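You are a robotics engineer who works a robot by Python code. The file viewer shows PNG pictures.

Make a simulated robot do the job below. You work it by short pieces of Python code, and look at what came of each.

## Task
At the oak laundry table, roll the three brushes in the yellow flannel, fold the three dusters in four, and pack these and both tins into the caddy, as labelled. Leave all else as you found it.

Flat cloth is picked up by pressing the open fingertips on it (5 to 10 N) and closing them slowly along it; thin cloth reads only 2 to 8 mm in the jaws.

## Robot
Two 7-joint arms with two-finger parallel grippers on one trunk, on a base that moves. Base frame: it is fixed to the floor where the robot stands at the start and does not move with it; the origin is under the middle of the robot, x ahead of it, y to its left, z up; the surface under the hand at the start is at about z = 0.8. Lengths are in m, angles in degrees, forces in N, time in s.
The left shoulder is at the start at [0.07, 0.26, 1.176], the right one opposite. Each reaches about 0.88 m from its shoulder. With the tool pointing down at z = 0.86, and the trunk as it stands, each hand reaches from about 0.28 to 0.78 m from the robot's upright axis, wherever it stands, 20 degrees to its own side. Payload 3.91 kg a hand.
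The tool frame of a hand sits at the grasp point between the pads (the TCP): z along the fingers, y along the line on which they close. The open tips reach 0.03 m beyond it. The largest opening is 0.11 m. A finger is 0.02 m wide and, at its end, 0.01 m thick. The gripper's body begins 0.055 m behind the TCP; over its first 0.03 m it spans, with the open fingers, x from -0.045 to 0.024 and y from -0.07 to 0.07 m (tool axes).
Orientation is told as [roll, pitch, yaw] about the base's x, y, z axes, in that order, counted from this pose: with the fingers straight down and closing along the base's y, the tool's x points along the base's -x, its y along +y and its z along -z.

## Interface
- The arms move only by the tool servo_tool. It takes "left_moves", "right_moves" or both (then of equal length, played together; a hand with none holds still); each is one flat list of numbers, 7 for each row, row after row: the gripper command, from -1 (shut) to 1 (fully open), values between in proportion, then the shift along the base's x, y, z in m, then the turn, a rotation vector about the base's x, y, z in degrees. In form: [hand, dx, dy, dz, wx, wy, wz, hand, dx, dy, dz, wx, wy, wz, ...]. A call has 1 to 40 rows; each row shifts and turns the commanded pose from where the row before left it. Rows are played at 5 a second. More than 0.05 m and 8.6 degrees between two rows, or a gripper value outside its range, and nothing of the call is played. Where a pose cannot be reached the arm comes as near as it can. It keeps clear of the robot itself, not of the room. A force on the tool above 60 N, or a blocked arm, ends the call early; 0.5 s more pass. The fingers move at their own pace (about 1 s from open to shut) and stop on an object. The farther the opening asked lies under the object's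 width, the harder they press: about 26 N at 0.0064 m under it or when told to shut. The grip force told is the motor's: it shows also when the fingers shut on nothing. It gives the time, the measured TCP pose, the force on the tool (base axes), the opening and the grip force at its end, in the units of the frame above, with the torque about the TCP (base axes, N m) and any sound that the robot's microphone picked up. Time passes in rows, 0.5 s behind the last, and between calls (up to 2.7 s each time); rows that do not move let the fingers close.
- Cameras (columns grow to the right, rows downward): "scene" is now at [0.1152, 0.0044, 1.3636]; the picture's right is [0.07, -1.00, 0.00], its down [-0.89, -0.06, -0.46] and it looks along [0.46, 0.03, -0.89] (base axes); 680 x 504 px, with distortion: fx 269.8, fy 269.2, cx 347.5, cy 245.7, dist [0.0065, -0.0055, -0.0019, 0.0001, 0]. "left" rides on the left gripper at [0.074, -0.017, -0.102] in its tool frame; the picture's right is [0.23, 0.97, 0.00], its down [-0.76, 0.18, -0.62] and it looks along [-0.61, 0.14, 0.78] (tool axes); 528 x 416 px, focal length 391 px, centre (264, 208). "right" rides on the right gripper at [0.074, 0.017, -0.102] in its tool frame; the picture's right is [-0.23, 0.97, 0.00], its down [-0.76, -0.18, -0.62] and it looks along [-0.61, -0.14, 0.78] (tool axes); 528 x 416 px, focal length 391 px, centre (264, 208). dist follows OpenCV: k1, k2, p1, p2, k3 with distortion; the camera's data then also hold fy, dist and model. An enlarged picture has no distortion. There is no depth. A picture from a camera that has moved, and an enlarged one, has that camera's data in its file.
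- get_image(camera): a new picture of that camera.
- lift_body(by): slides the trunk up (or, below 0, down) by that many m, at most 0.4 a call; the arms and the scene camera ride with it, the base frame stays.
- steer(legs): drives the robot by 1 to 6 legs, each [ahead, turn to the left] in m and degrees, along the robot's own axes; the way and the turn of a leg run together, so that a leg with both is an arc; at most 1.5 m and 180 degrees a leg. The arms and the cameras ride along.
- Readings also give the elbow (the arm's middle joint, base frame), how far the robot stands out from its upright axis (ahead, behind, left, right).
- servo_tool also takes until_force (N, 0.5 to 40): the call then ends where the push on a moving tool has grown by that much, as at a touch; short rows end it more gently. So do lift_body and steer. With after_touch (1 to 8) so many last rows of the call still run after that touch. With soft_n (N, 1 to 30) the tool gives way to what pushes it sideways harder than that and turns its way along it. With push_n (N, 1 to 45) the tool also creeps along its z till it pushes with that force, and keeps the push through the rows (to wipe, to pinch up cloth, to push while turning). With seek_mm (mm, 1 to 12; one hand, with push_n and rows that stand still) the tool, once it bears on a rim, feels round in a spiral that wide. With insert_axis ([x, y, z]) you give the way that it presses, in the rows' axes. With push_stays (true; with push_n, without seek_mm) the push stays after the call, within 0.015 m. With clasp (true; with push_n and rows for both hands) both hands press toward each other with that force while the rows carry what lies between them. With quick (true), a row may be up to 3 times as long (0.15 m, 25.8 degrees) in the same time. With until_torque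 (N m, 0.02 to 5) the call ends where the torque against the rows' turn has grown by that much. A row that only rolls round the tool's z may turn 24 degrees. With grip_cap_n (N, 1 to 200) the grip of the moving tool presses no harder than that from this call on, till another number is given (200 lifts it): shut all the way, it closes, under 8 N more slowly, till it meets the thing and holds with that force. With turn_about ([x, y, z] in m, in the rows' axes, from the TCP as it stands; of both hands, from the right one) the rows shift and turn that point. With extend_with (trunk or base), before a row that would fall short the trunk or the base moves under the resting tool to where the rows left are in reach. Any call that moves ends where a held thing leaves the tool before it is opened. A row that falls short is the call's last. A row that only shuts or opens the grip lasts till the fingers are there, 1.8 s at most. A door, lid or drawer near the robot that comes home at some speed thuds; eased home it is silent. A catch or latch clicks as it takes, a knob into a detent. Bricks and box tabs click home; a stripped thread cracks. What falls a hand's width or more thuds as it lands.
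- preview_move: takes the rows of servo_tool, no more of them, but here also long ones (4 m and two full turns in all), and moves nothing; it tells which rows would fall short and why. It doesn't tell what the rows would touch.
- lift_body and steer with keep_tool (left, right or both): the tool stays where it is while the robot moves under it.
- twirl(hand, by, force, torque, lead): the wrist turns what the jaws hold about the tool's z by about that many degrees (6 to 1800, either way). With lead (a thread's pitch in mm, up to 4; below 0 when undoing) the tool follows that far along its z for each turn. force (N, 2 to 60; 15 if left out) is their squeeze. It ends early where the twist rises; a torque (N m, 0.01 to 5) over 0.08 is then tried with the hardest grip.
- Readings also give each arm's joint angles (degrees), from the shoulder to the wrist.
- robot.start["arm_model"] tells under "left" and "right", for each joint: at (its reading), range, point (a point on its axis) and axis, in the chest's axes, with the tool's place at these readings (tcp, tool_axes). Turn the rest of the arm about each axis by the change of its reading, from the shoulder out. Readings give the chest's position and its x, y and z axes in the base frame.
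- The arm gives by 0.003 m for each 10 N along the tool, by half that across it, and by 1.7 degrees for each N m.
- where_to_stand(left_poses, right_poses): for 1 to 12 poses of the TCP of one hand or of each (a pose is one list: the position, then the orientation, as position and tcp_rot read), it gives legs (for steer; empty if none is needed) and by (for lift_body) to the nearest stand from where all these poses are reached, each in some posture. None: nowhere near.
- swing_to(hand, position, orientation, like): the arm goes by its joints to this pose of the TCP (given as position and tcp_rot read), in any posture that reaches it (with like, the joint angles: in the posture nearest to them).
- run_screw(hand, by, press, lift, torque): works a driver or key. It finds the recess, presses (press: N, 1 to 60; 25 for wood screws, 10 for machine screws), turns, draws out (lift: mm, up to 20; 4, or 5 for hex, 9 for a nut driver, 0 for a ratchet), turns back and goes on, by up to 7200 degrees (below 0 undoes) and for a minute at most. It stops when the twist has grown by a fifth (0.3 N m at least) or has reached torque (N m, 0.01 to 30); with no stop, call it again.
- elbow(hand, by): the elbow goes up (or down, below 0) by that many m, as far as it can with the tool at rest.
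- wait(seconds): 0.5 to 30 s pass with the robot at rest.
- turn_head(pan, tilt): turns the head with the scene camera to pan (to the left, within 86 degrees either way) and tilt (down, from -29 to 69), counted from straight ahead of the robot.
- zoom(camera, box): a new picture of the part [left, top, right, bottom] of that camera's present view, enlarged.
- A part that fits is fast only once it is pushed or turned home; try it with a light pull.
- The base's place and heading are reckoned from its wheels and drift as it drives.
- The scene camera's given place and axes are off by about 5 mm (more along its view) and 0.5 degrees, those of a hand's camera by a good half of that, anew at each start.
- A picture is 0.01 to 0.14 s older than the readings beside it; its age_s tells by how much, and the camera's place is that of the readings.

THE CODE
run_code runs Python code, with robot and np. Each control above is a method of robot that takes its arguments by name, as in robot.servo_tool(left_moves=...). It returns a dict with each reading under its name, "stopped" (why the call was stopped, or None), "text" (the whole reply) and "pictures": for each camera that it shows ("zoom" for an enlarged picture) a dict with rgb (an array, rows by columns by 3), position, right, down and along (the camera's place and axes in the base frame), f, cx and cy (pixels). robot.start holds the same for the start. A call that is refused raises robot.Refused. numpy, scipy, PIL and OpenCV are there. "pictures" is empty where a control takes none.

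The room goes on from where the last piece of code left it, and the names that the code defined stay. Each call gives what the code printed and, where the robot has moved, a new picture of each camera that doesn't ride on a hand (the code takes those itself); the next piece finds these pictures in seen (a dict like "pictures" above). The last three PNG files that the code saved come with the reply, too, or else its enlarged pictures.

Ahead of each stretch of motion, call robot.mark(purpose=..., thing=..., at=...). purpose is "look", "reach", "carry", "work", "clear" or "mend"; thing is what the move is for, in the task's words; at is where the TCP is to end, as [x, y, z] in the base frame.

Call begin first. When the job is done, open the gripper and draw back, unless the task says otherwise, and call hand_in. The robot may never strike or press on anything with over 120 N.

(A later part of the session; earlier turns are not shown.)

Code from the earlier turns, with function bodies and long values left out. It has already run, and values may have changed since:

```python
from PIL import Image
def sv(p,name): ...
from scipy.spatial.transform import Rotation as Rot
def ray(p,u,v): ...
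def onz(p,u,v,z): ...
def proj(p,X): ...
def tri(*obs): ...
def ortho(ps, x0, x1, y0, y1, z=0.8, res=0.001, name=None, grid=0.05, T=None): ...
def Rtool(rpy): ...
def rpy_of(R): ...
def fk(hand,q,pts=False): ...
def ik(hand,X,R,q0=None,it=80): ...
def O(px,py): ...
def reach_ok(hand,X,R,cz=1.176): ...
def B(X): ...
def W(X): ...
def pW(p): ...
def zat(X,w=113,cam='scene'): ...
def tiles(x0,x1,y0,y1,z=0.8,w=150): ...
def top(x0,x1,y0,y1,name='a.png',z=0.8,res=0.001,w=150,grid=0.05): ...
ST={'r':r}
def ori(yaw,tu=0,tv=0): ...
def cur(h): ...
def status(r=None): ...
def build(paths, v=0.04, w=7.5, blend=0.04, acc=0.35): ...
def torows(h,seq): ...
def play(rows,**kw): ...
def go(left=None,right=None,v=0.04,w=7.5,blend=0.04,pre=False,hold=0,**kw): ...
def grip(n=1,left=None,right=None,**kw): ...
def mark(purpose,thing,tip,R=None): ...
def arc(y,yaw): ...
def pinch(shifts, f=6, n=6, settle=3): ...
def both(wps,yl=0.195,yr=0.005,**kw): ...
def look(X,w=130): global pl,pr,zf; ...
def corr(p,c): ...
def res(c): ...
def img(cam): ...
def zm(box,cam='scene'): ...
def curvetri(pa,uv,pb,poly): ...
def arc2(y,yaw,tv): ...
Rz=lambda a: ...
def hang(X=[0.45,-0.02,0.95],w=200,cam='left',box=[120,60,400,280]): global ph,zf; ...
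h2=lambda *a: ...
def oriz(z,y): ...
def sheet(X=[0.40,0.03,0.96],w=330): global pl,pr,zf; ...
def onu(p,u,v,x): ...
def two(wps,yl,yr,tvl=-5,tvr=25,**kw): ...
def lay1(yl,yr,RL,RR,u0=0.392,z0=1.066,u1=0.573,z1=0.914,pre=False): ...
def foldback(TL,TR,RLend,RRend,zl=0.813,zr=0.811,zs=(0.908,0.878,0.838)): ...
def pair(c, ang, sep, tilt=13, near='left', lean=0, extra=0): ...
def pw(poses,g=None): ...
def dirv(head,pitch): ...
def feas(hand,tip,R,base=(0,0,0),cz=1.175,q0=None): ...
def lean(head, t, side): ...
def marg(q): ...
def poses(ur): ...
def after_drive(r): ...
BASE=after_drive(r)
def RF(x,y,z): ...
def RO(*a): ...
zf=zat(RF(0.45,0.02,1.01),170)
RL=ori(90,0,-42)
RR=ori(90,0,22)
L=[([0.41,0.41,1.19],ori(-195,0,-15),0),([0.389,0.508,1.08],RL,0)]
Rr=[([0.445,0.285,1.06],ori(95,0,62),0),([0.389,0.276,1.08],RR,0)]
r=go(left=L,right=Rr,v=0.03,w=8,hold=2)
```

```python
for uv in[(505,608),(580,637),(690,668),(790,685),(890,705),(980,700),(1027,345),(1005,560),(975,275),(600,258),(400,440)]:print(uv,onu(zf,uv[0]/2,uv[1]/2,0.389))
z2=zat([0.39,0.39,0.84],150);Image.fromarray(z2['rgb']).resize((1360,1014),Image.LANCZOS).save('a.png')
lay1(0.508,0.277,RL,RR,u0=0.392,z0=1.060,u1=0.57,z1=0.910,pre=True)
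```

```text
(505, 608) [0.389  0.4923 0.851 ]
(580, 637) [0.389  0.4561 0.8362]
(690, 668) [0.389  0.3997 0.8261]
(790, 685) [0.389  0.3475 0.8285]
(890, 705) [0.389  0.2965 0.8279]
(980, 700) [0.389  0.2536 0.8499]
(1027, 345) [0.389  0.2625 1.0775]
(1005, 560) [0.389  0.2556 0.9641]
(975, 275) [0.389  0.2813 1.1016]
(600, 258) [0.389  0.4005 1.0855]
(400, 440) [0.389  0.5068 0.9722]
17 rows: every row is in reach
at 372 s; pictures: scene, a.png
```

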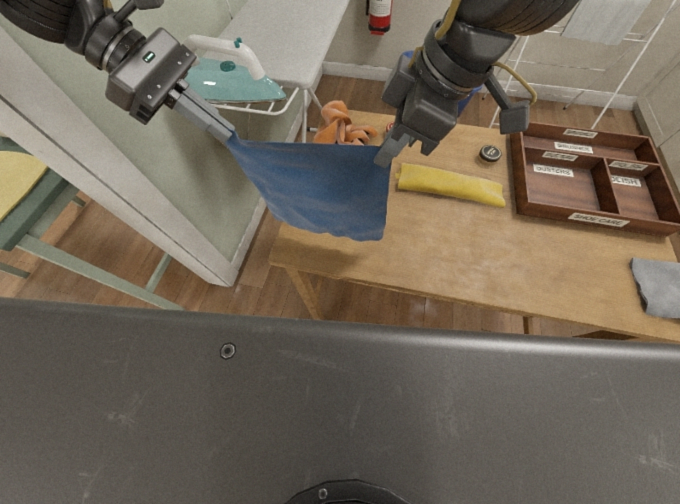

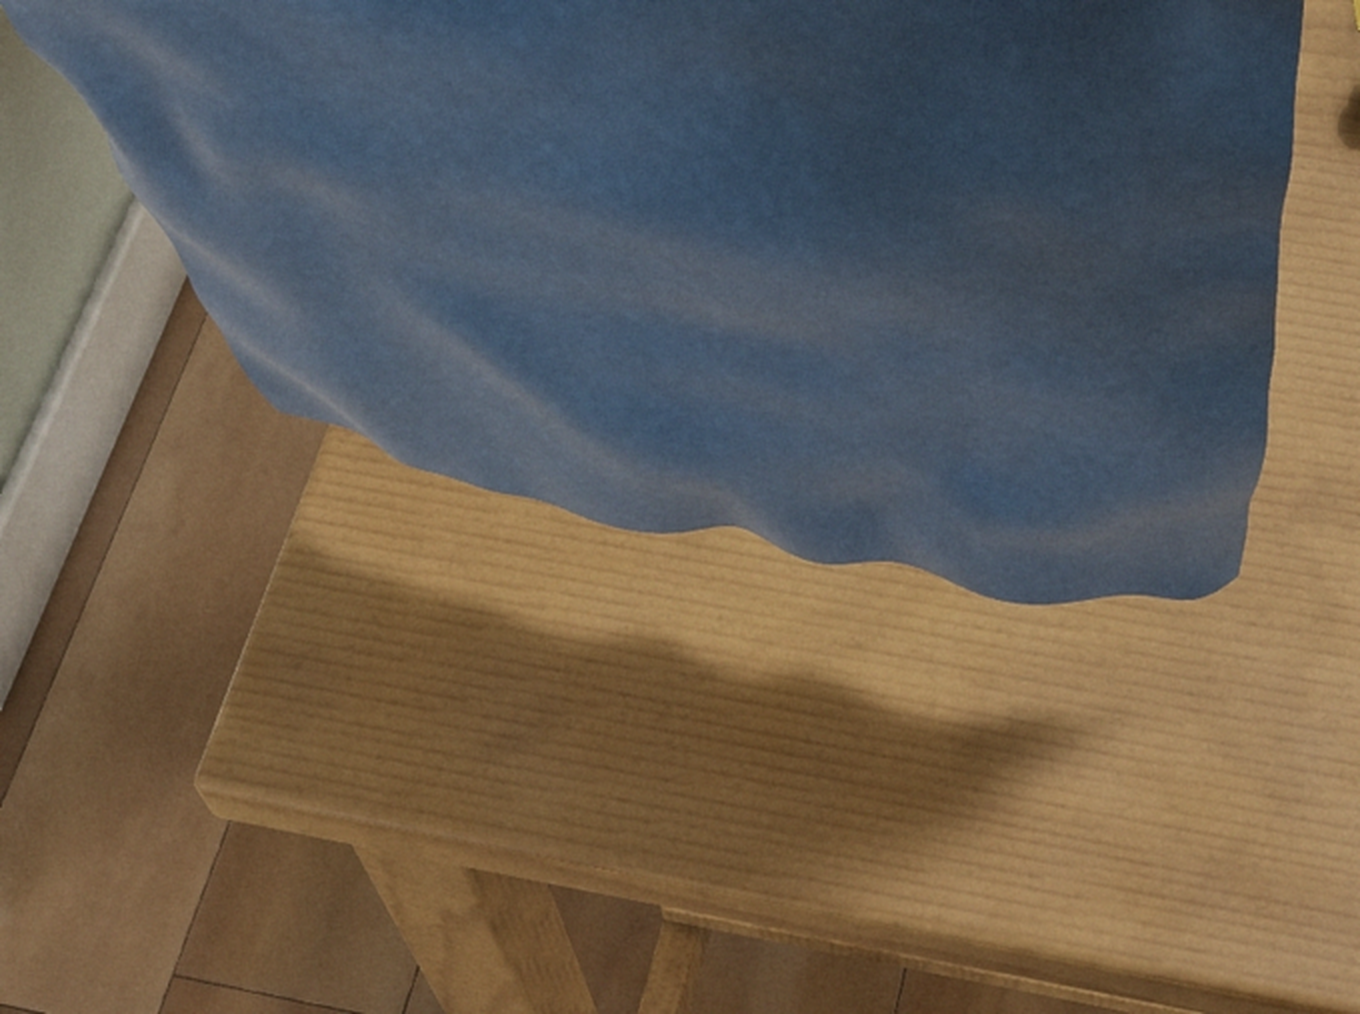

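```python
def lay2(yl,yr,RL,RR,u0,z0=1.058,du=0.18,z1=0.910,pre=False,RL1=None,RR1=None):
    pts=[(u0,z0),(u0+0.045,z0-0.023),(u0+0.112,z0-0.092),(u0+du,z1)]
    def mid(Ra,Rb,f):return Ra if Rb is None else Rot.from_rotvec(f*Rot.from_matrix(Rb@Ra.T).as_rotvec()).as_matrix()@Ra
    fs=[0,0.25,0.6,1]
    return go(left=[([u,yl,z],mid(RL,RL1,f),0) for (u,z),f in zip(pts,fs)],right=[([u,yr,z],mid(RR,RR1,f),0) for (u,z),f in zip(pts,fs)],v=0.018,blend=0.03,hold=1,pre=pre)
lay2(0.519,0.289,RL,RR,0.39,pre=True)
mark('work','blue duster',[0.57,0.519,0.91],RL)
r=lay2(0.519,0.289,RL,RR,0.39)
status();print(W(r['left_elbow']))
```

```text
17 rows: every row is in reach
t 375.8 stopped None chest z 1.1767
left tip [0.5693 0.5187 0.91  ] rpy [-0.5 41.9 89.6] F [-1.3  1.3 -2.9] gap 0.0019 grip 26.2 q [102.1, 33.1, -127.6, 74.9, -27.7, 48.7, -126.2]
right tip [0.5696 0.2885 0.9093] rpy [  0.  -22.1  90.2] F [-0.1 -0.   0.5] gap 0.0019 grip 26.1 q [109.0, 13.7, -124.2, 91.4, -36.8, 18.0, 92.8]
  > left joints allow a turn about the tool's z of: [60.0, -330.0]
  > right joints allow a turn about the tool's z of: [90.0, -270.0]
[0.316  0.7382 1.228 ]
at 376 s; pictures: scene
```

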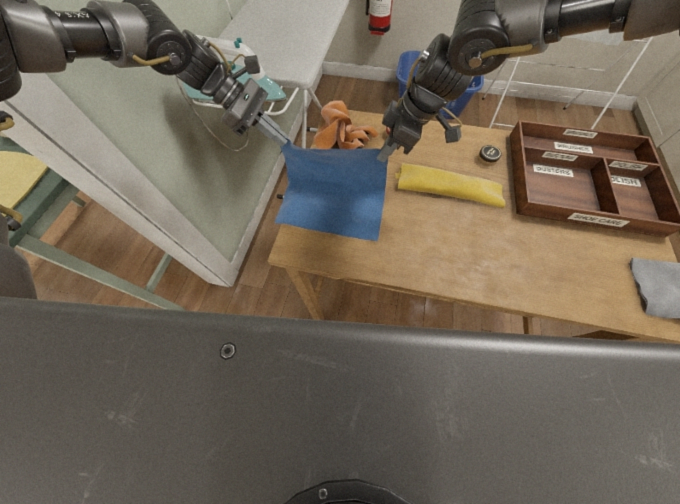

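```python
zf=zat([0.47,0.40,0.82],190);Image.fromarray(zf['rgb']).resize((1360,1014),Image.LANCZOS).save('a.png')
ortho(zf,0.32,0.62,0.22,0.60,z=0.802,res=0.0005,name='b.png',grid=0.02)
```

```text
at 376 s; pictures: a.png, b.png
```

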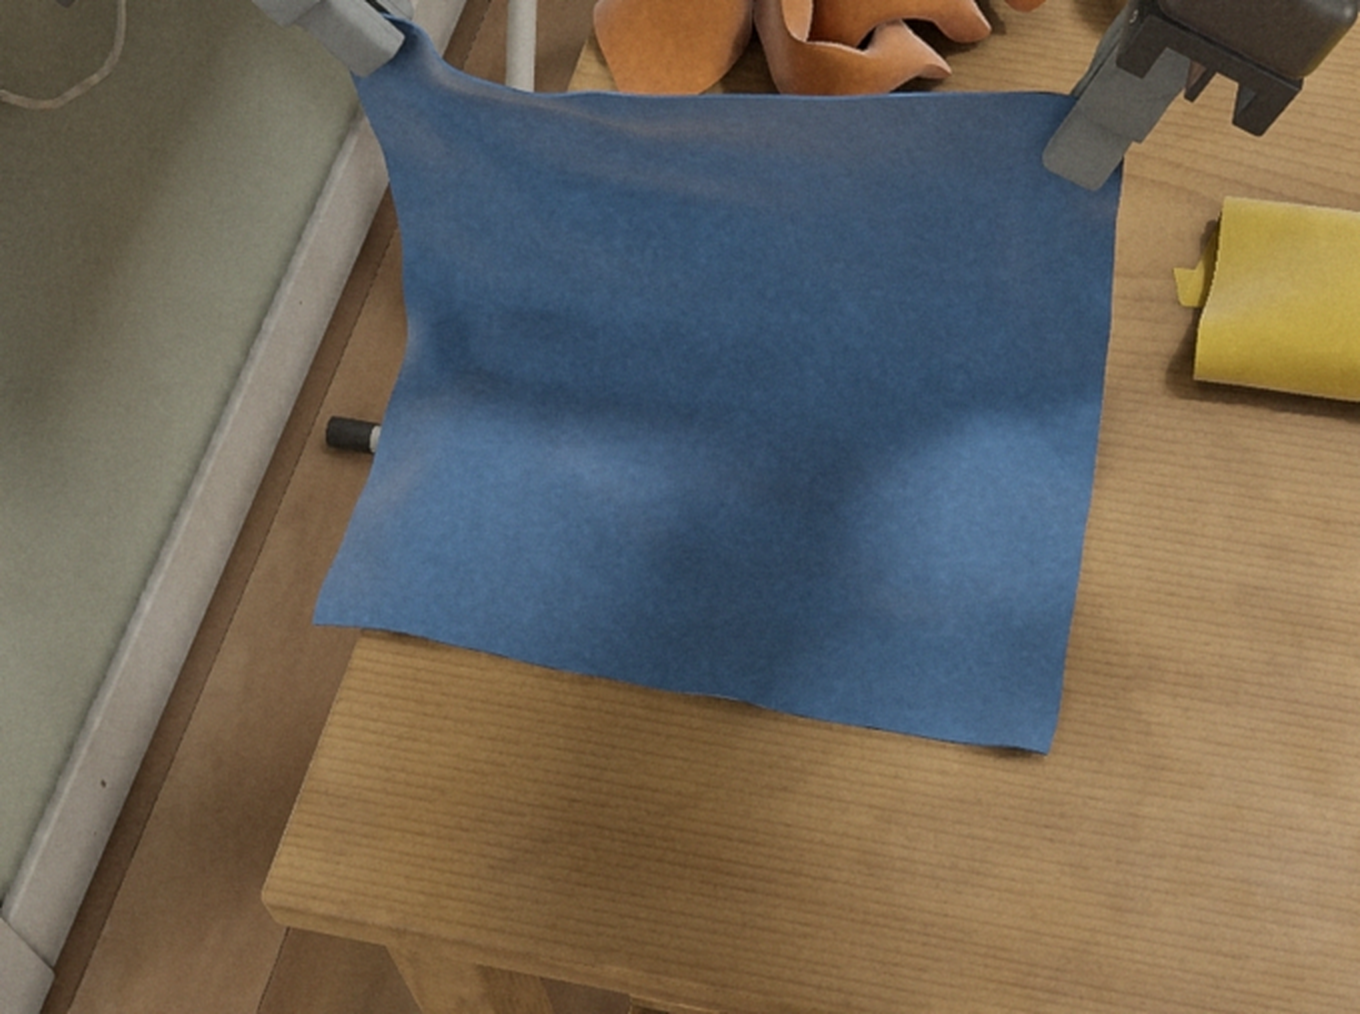

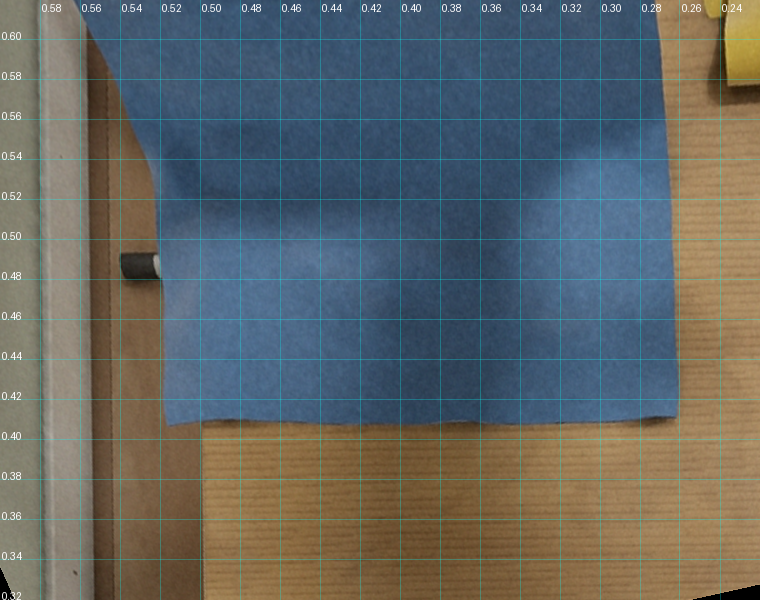

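```python
RLe=lean(-42,30,90);RRe=lean(22,30,90)
Lw,Rw=foldback((0.420,0.506),(0.428,0.2755),RLe,RRe,zl=0.812,zr=0.813,zs=(0.904,0.875,0.838))
go(left=Lw,right=Rw,v=0.018,blend=0.03,pre=True)
def slerp(Ra,Rb,f):return Rot.from_rotvec(f*Rot.from_matrix(Rb@Ra.T).as_rotvec()).as_matrix()@Ra
RsL=ori(180,0,-80)
L2=[([0.4175,0.5085,0.812],RLe,0.018,0.002),([0.398,0.527,0.812],RLe,0.018,0.008),([0.41,0.565,0.815],slerp(RLe,RsL,0.25),0.03),([0.47,0.56,0.80],RsL,0.05)]
R2=[([0.4245,0.274,0.813],RRe,0.018,0.002),([0.40,0.262,0.813],RRe,0.018,0.008),([0.40,0.235,0.865],lean(15,22,90),0.02),([0.47,0.12,0.97],ori(95,0,15),0.03)]
go(left=Lw+L2,right=Rw+R2,v=0.018,blend=0.02,pre=True)
```

```text
13 rows: every row is in reach
40 rows: every row is in reach
at 376 s; pictures: scene
```

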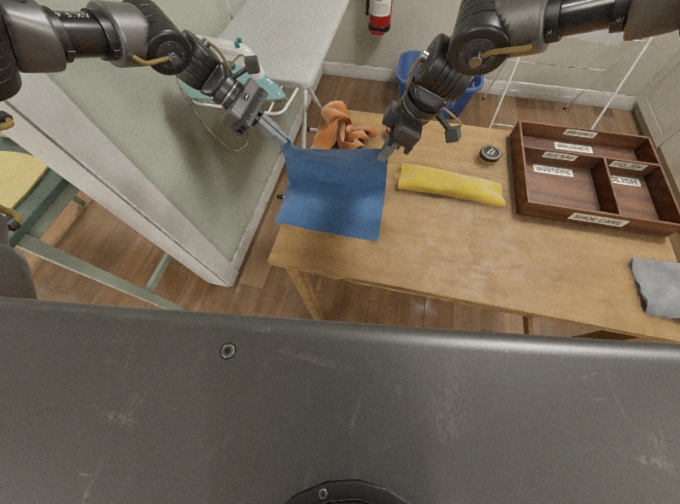

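```python
def joints_W(hand,q,base=None,cz=1.176):
    base=base or BASE
    x,r_,P,A=fk(hand,np.array(q,float),True)
    return (Rz(base[2])@P.T).T+[base[0],base[1],cz]
q,e=feas('left',[0.47,0.56,0.80],RsL,BASE);print(q,e);print(joints_W('left',q).round(3))
s=img('scene')
for uv in[(229,287),(238,272),(290,150)]:print(onz(s,*uv,0.0))
mark('work','blue duster',[0.420,0.506,0.812],RLe)
r=go(left=Lw,right=Rw,v=0.018,blend=0.03,hold=1)
status()
zf=zat([0.46,0.39,0.82],190);Image.fromarray(zf['rgb']).resize((1360,1014),Image.LANCZOS).save('a.png')
pl=img('left');pr=img('right');Image.fromarray(np.hstack([pl['rgb'],pr['rgb']])).save('b.png')
```

```text
[  65.   45. -113.   61.   11.   76.  -32.] 0.0
[[0.032 0.432 1.176]
 [0.021 0.504 1.176]
 [0.081 0.594 1.142]
 [0.236 0.787 1.044]
 [0.407 0.79  0.884]
 [0.471 0.778 0.841]
 [0.471 0.724 0.832]]
[0.4129 0.9834 0.    ]
[0.5031 0.9712 0.    ]
[1.438  0.9836 0.    ]
t 379.2 stopped None chest z 1.1763
left tip [0.4208 0.5065 0.8129] rpy [-29.9   0.3  48.1] F [-0.8  0.4 -0.7] gap 0.0019 grip 26.2 q [94.2, 48.5, -124.0, 126.3, -32.3, -24.1, -168.1]
right tip [0.4278 0.2765 0.8136] rpy [-30.    0.1 111.5] F [0.5 0.7 1. ] gap 0.0019 grip 26.7 q [100.2, -9.4, -126.5, 124.4, -67.2, -38.3, 120.3]
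  > left joints allow a turn about the tool's z of: [0.0, -340.0]
  > right joints allow a turn about the tool's z of: [50.0, -290.0]
at 379 s; pictures: scene, a.png, b.png
```

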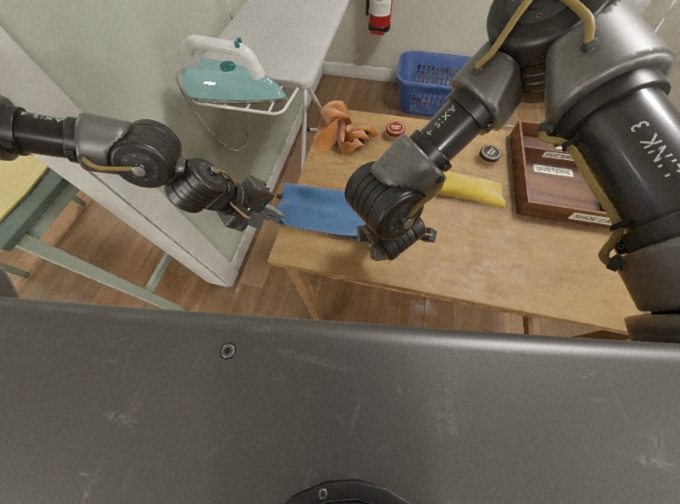

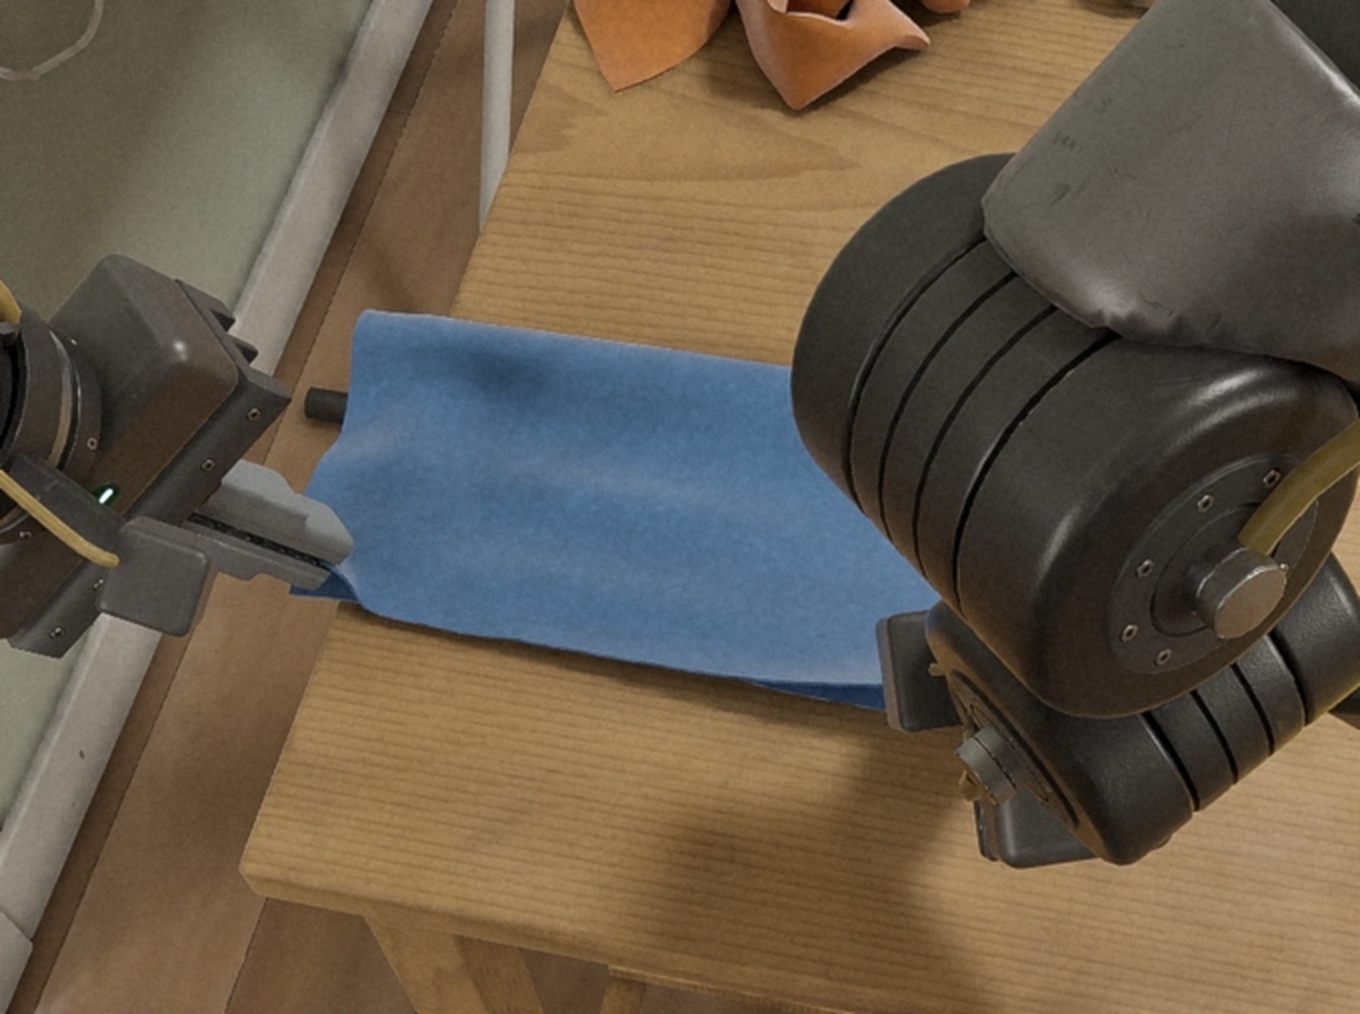

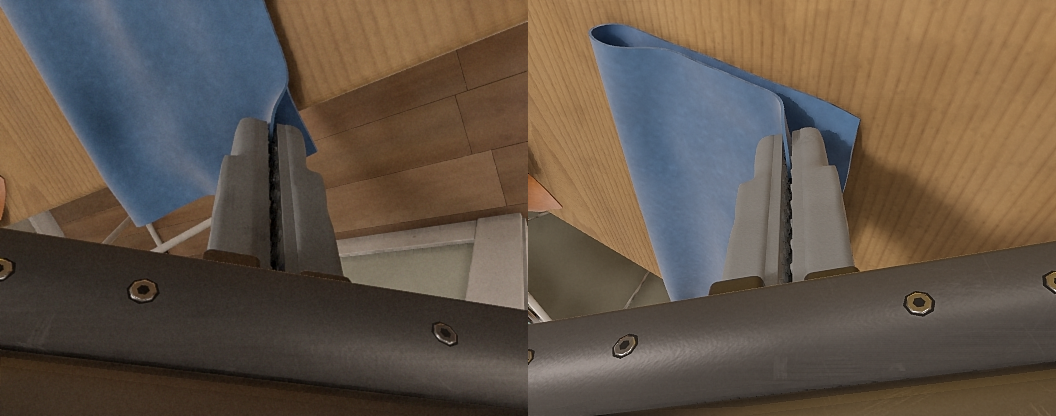

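```python
go(left=L2,right=R2,blend=0.015,pre=True)
mark('reach','blue duster',L2[-1][0],RsL)
r=go(left=L2,right=R2,blend=0.015,hold=1)
status()
```

```text
28 rows: every row is in reach
t 385.4 stopped None chest z 1.176
left tip [0.4698 0.5603 0.7989] rpy [ 79.8   0.1 179.4] F [-0.4  1.8 -4.2] gap 0.05 grip 0.0 q [63.0, 39.9, -94.8, 50.9, -51.4, 77.4, -81.6]
right tip [0.4704 0.1199 0.9699] rpy [ -1.8 -15.1  95.6] F [0.7 0.1 0.4] gap 0.03 grip 0.1 q [119.1, 39.0, -115.6, 124.9, -56.4, 13.3, 90.4]
  > left joints allow a turn about the tool's z of: [200.0, -210.0]
  > right joints allow a turn about the tool's z of: [80.0, -260.0]
at 385 s; pictures: scene
```

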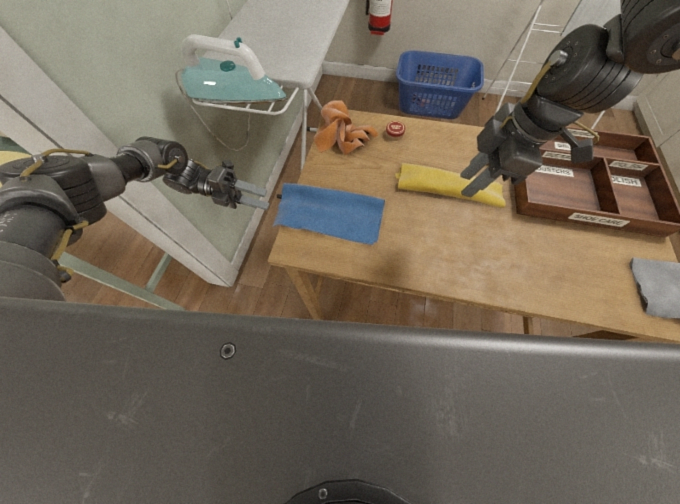

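```python
zf=zat([0.47,0.42,0.80],170);Image.fromarray(zf['rgb']).resize((1360,1014),Image.LANCZOS).save('a.png')
ortho(zf,0.36,0.60,0.23,0.59,z=0.803,res=0.0005,name='b.png',grid=0.02)
pl=img('left');Image.fromarray(pl['rgb']).resize((1056,832),Image.LANCZOS).save('c.png')
```

```text
at 385 s; pictures: a.png, b.png, c.png
```

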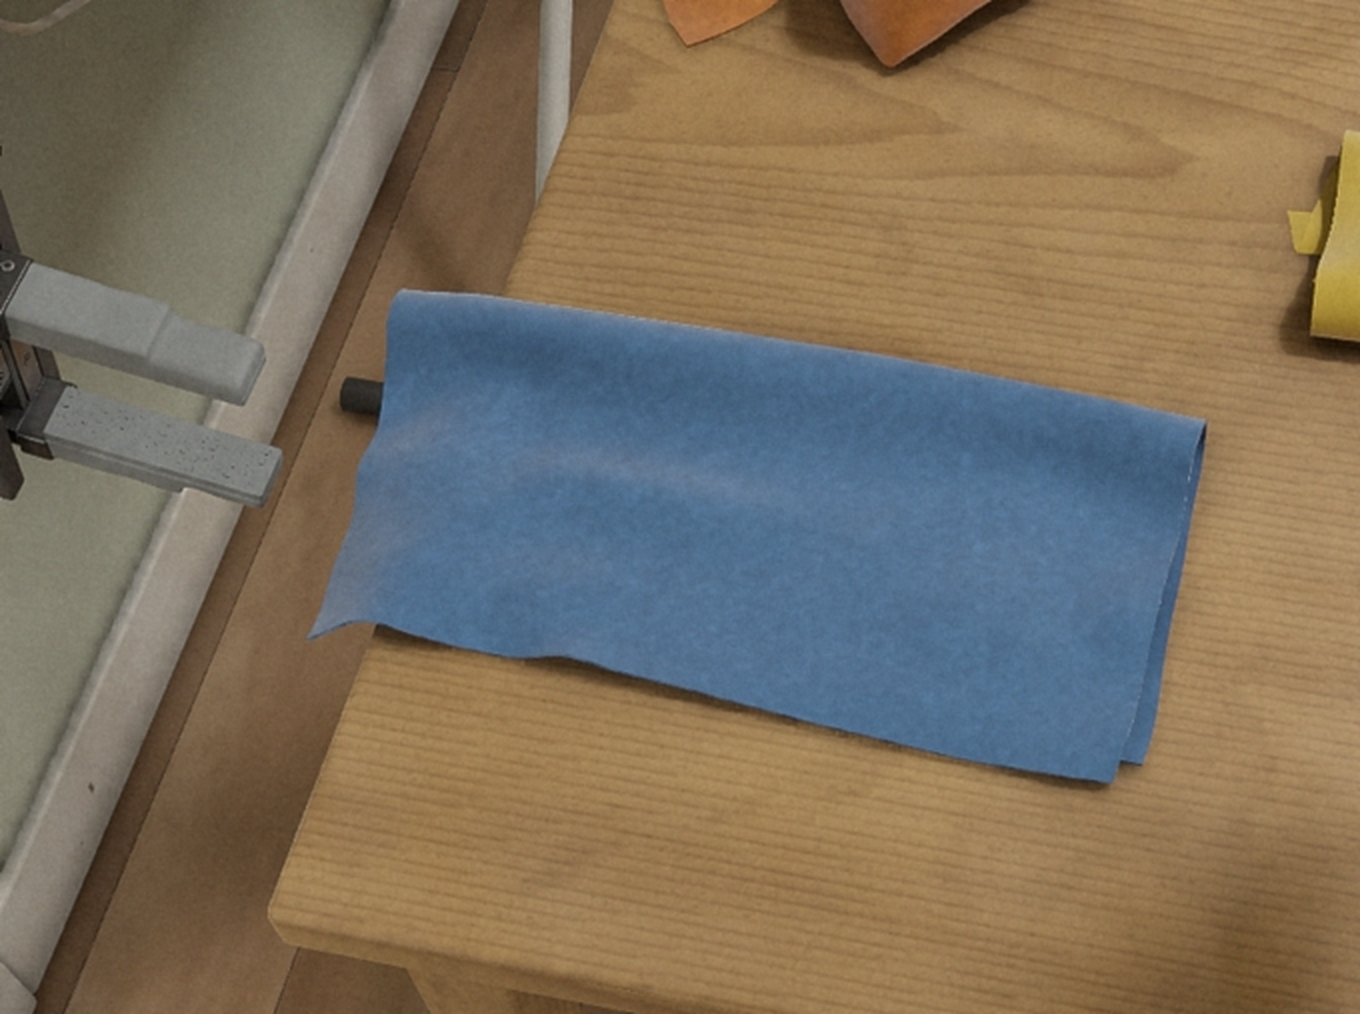

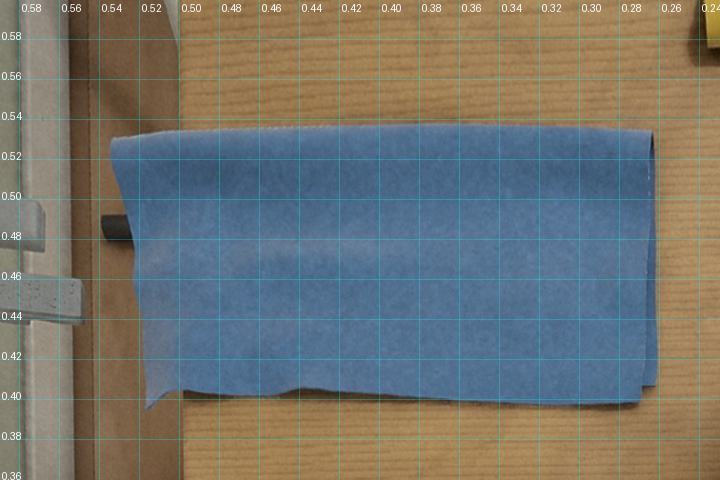

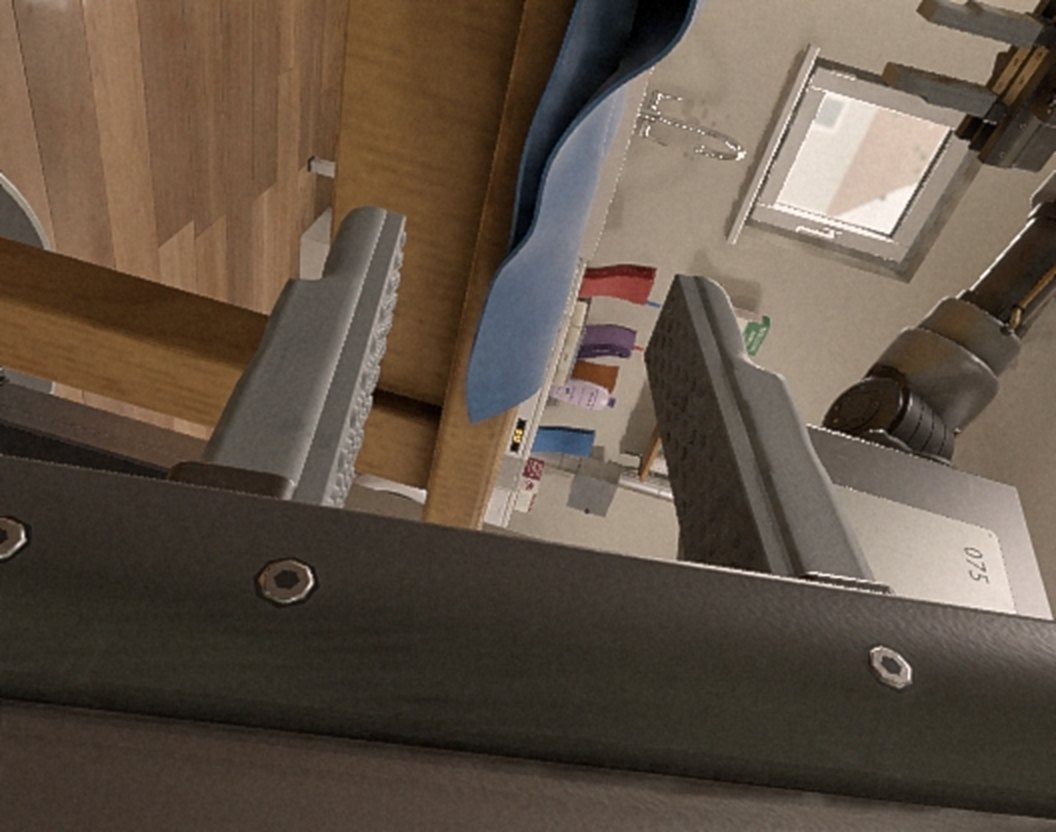

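```python
topE=np.array([(695,0),(680,40),(600,92),(555,145),(538,200),(525,243),(497,275),(478,340),(468,400)])/2
for uv in[(385,400),(375,440),(360,470),(352,520),(335,575)]:print(uv,curvetri(zf,np.array(uv)/2,pl,topE))
for q in np.array([(572,0),(548,90),(527,150),(516,210),(511,255)])/2:
    o,d=ray(pl,*q);print('low',[(o+d*(y-o[1])/d[1]).round(3) for y in(0.515,0.522)])
print('edge',onz(zf,507/2,295/2,0.8),onz(zf,372/2,645/2,0.8))
for q in np.array([(525,0),(480,260),(428,500)])/2:
    o,d=ray(pl,*q);print('top underside',(o+d*(0.5-o[1])/d[1]).round(3))
```

```text
(385, 400) (array([0.491 , 0.5272, 0.7958]), np.float64(0.0))
(375, 440) (array([0.476 , 0.5258, 0.7941]), np.float64(0.0001))
(360, 470) (array([0.4644, 0.5271, 0.7931]), np.float64(0.0))
(352, 520) (array([0.4482, 0.5251, 0.7885]), np.float64(0.0001))
(335, 575) (array([0.4272, 0.5236, 0.7881]), np.float64(0.0002))
low [array([0.514, 0.515, 0.79 ]), array([0.516, 0.522, 0.791])]
low [array([0.496, 0.515, 0.79 ]), array([0.498, 0.522, 0.79 ])]
low [array([0.482, 0.515, 0.788]), array([0.485, 0.522, 0.789])]
low [array([0.467, 0.515, 0.789]), array([0.471, 0.522, 0.789])]
low [array([0.456, 0.515, 0.79 ]), array([0.459, 0.522, 0.791])]
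edge [0.5383 0.4996 0.8   ] [0.3988 0.4984 0.8   ]
top underside [0.509 0.5   0.779]
top underside [0.444 0.5   0.781]
top underside [0.349 0.5   0.78 ]
at 385 s; pictures: none, as the robot has not moved
```

```python
RsL=ori(180,0,-82)
P=[([0.465,0.54,0.795],RsL,0.046),([0.465,0.5035,0.795],RsL,0.046,0.015)]
mark('reach','blue duster',P[-1][0],RsL)
r=go(left=P,blend=0.015)
pl0=img('left')
r=go(left=[([0.465,0.5065,0.803],RsL,0.0,0.0015)],hold=2)
status()
zf=zat([0.465,0.51,0.80],90);sv(zf,'a.png')
pl=img('left');Image.fromarray(np.hstack([pl0['rgb'],pl['rgb']])).save('b.png')
```

```text
t 389.1 stopped None chest z 1.1761
left tip [0.4648 0.5063 0.8029] rpy [  82.     0.1 -179.9] F [-0.3  1.8 -4.3] gap 0.0027 grip 25.8 q [54.8, 40.9, -78.4, 61.5, -53.0, 64.8, -77.4]
right tip [0.4703 0.1197 0.9698] rpy [ -1.8 -15.1  95.7] F [ 0.5 -0.1  0.4] gap 0.03 grip 0.1 q [119.1, 39.0, -115.6, 124.9, -56.4, 13.2, 90.4]
  > left joints allow a turn about the tool's z of: [190.0, -270.0]
at 389 s; pictures: scene, a.png, b.png
```

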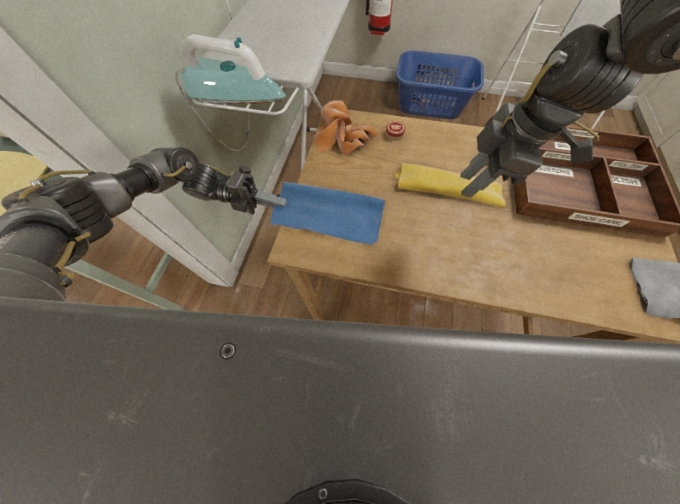

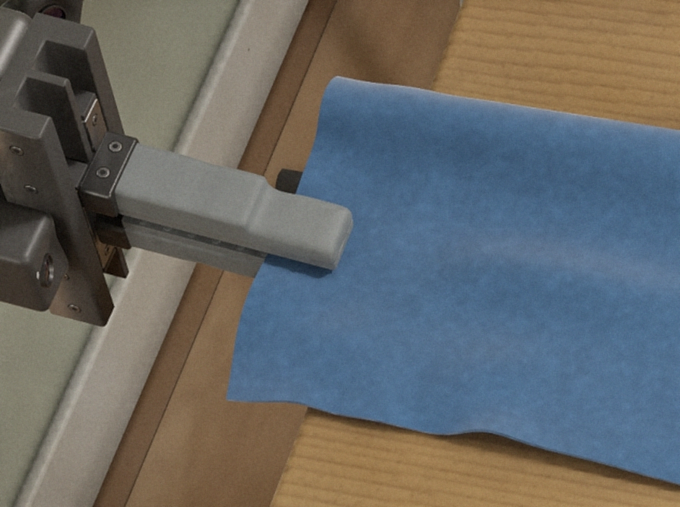

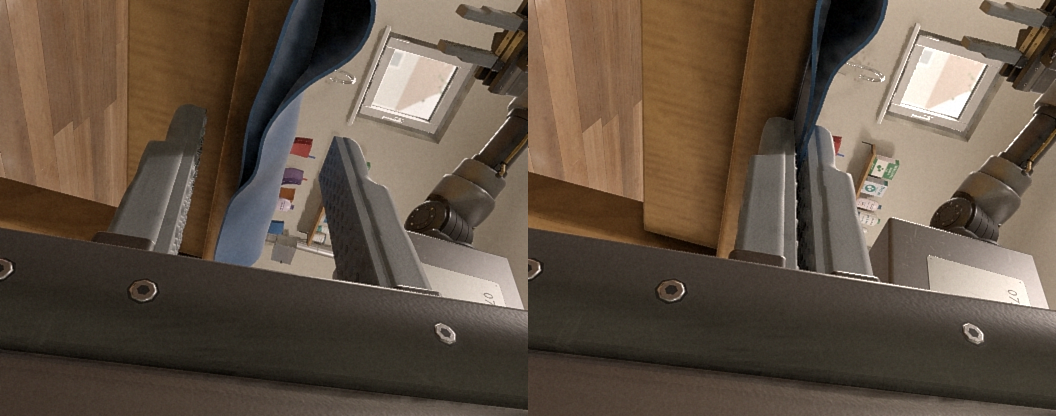

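```python
Pd=[([0.465,0.522,0.85],ori(180,0,-60),0),([0.465,0.594,0.908],ori(180,0,-31),0)]
def flipL(u,ye,yB,uend=None):
    uend=u if uend is None else uend;y0=ye+0.095;y1=yB+0.018
    return [([u+(uend-u)*f,y0+(y1-y0)*g,z],ori(180,0,tv),0) for f,g,z,tv in((0.3,0.32,0.918,-6),(0.6,0.66,0.892,15),(0.9,0.91,0.85,29),(1,1,0.819,35))]
go(left=Pd+flipL(0.465,0.499,0.399),v=0.018,blend=0.025,pre=True)
q=np.array(ST['r']['left_joint angles'])
for tip,R,_ in Pd+flipL(0.465,0.499,0.399):
    q,e=feas('left',tip,R,BASE,q0=q);print(q,e,joints_W('left',q)[3].round(2))
```

```text
24 rows: every row is in reach
[ 62.  49. -70.  83. -62.  38. -64.] 0.0 [0.22 0.8  1.06]
[ 81.  51. -75.  91. -81.  21. -56.] 0.0 [0.24 0.82 1.14]
[ 98.  36. -95. 105. -83.   9. -30.] 0.0 [0.31 0.75 1.22]
[ 105.   11. -112.  102.  -83.    7.  -11.] 0.0003 [0.38 0.6  1.26]
[ 102.   -9. -124.   91.  -83.   11.   -5.] 0.0 [0.4  0.48 1.24]
[  98.  -18. -131.   82.  -83.   13.   -5.] 0.0001 [0.39 0.42 1.21]
at 389 s; pictures: scene
```

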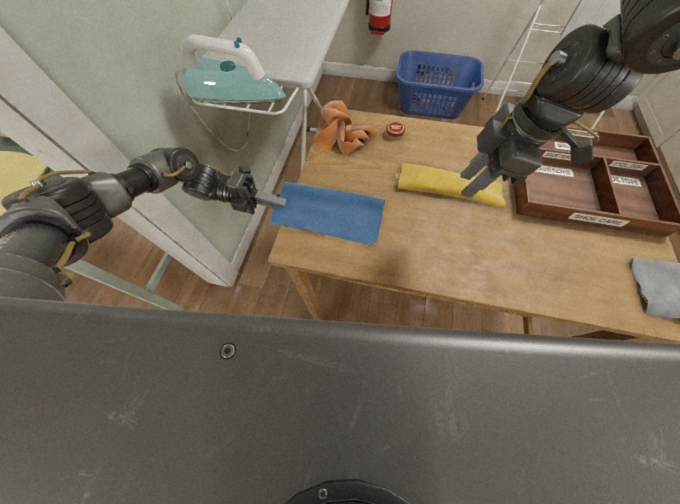

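```python
mark('work','blue duster',Pd[-1][0],Pd[-1][1])
r=go(left=Pd,v=0.018,blend=0.025,hold=1)
status()
zf=zat([0.47,0.48,0.84],170);Image.fromarray(zf['rgb']).resize((1360,1014),Image.LANCZOS).save('a.png')
ortho(zf,0.36,0.60,0.32,0.60,z=0.803,res=0.0005,name='b.png',grid=0.02)
```

```text
t 391.6 stopped None chest z 1.1766
left tip [0.4649 0.5946 0.9083] rpy [  30.8   -0.2 -179.7] F [-0.9  0.8 -2.5] gap 0.0027 grip 25.8 q [87.6, 51.8, -87.0, 92.9, -73.8, 24.4, -54.0]
right tip [0.4703 0.1196 0.9695] rpy [ -1.8 -15.   95.7] F [ 0.2 -0.2  0.6] gap 0.03 grip 0.0 q [119.0, 39.0, -115.6, 124.9, -56.4, 13.1, 90.3]
  > left joints allow a turn about the tool's z of: [120.0, -220.0]
at 392 s; pictures: scene, a.png, b.png
```

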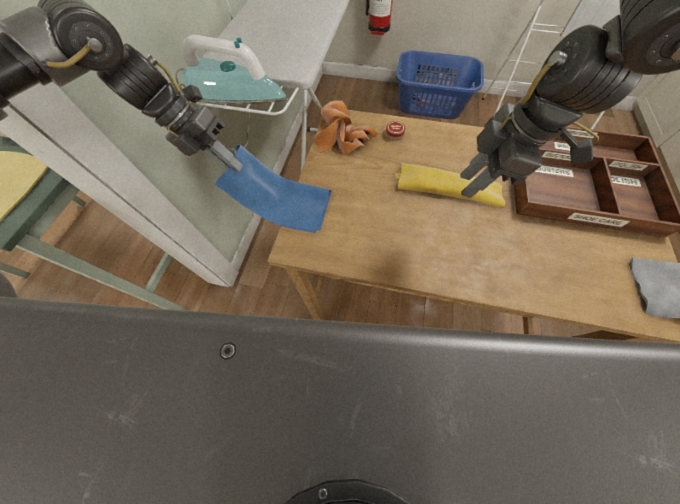

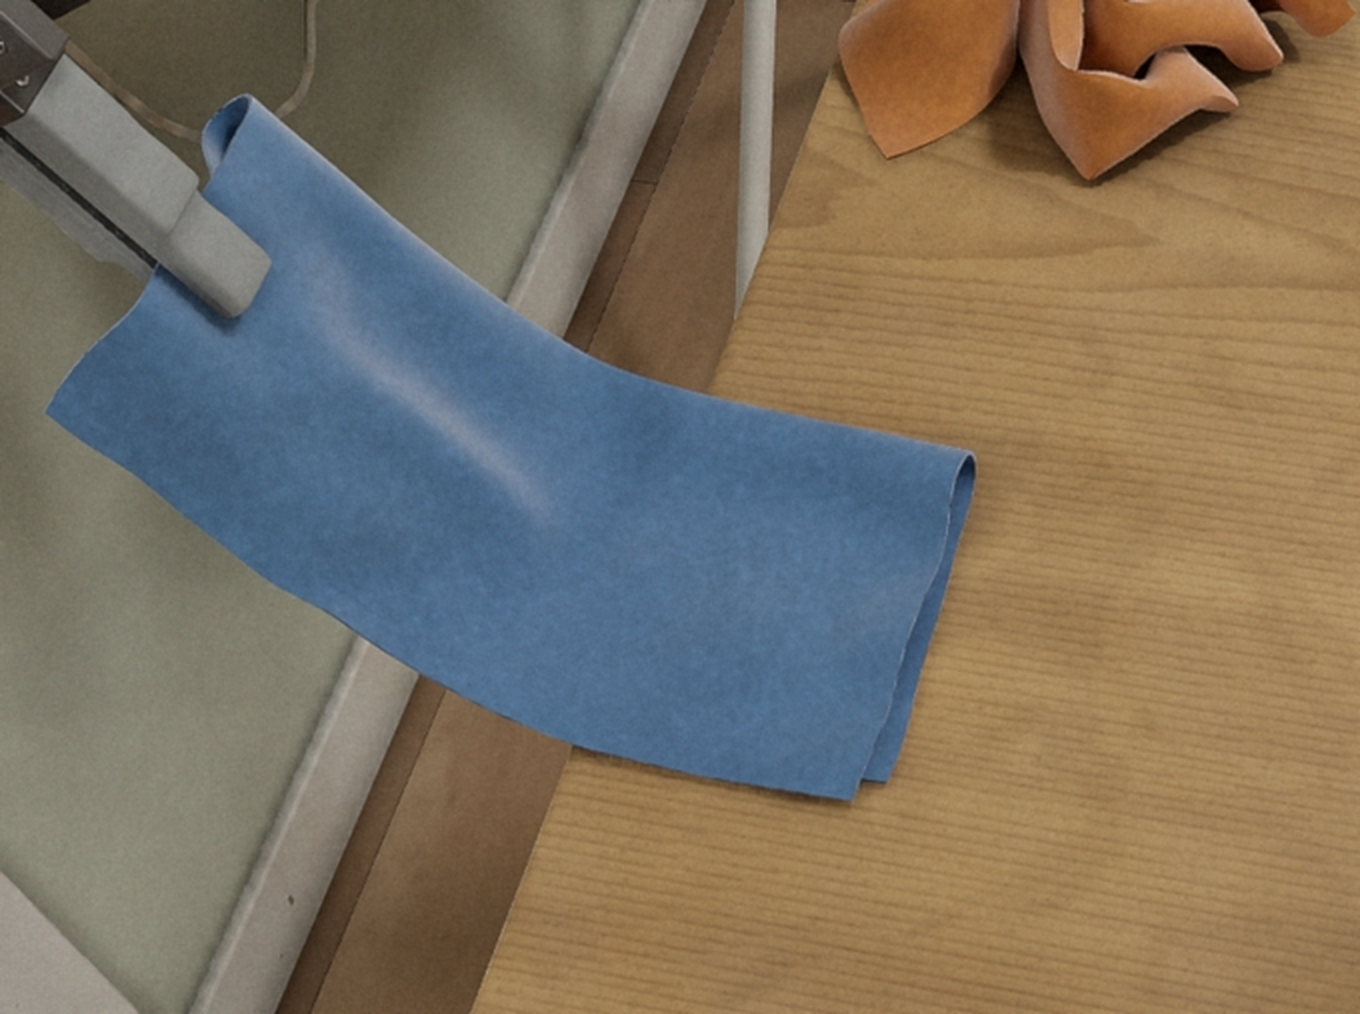

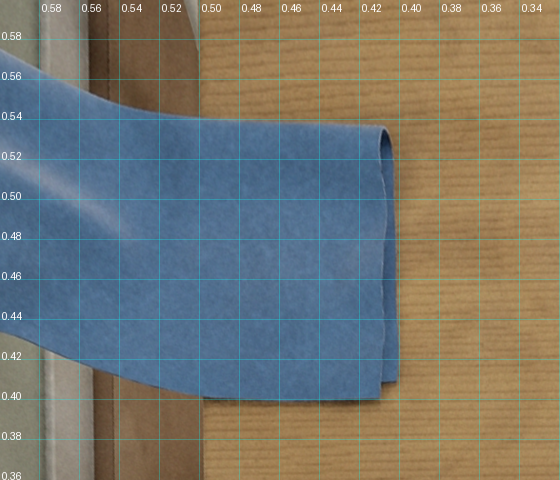

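```python
Pf=flipL(0.465,0.499,0.403)
mark('work','blue duster',Pf[-1][0],Pf[-1][1])
r=go(left=Pf,v=0.018,blend=0.025,hold=1)
status()
zf=zat([0.465,0.46,0.81],130);Image.fromarray(zf['rgb']).resize((1360,1014),Image.LANCZOS).save('a.png')
pl=img('left');Image.fromarray(pl['rgb']).resize((1056,832),Image.LANCZOS).save('c.png')
```

```text
t 395.1 stopped None chest z 1.1763
left tip [0.4654 0.4206 0.819 ] rpy [-35.2  -0.4 179.7] F [ 2.5 -0.4  2.2] gap 0.0027 grip 25.9 q [101.0, -19.9, -136.5, 83.5, -77.2, 16.6, -3.7]
right tip [0.4702 0.1193 0.9697] rpy [ -1.8 -15.1  95.7] F [0.1 0.  0.4] gap 0.03 grip 0.0 q [119.1, 39.0, -115.6, 124.9, -56.4, 13.2, 90.4]
  > left joints allow a turn about the tool's z of: [170.0, -170.0]
at 395 s; pictures: scene, a.png, c.png
```

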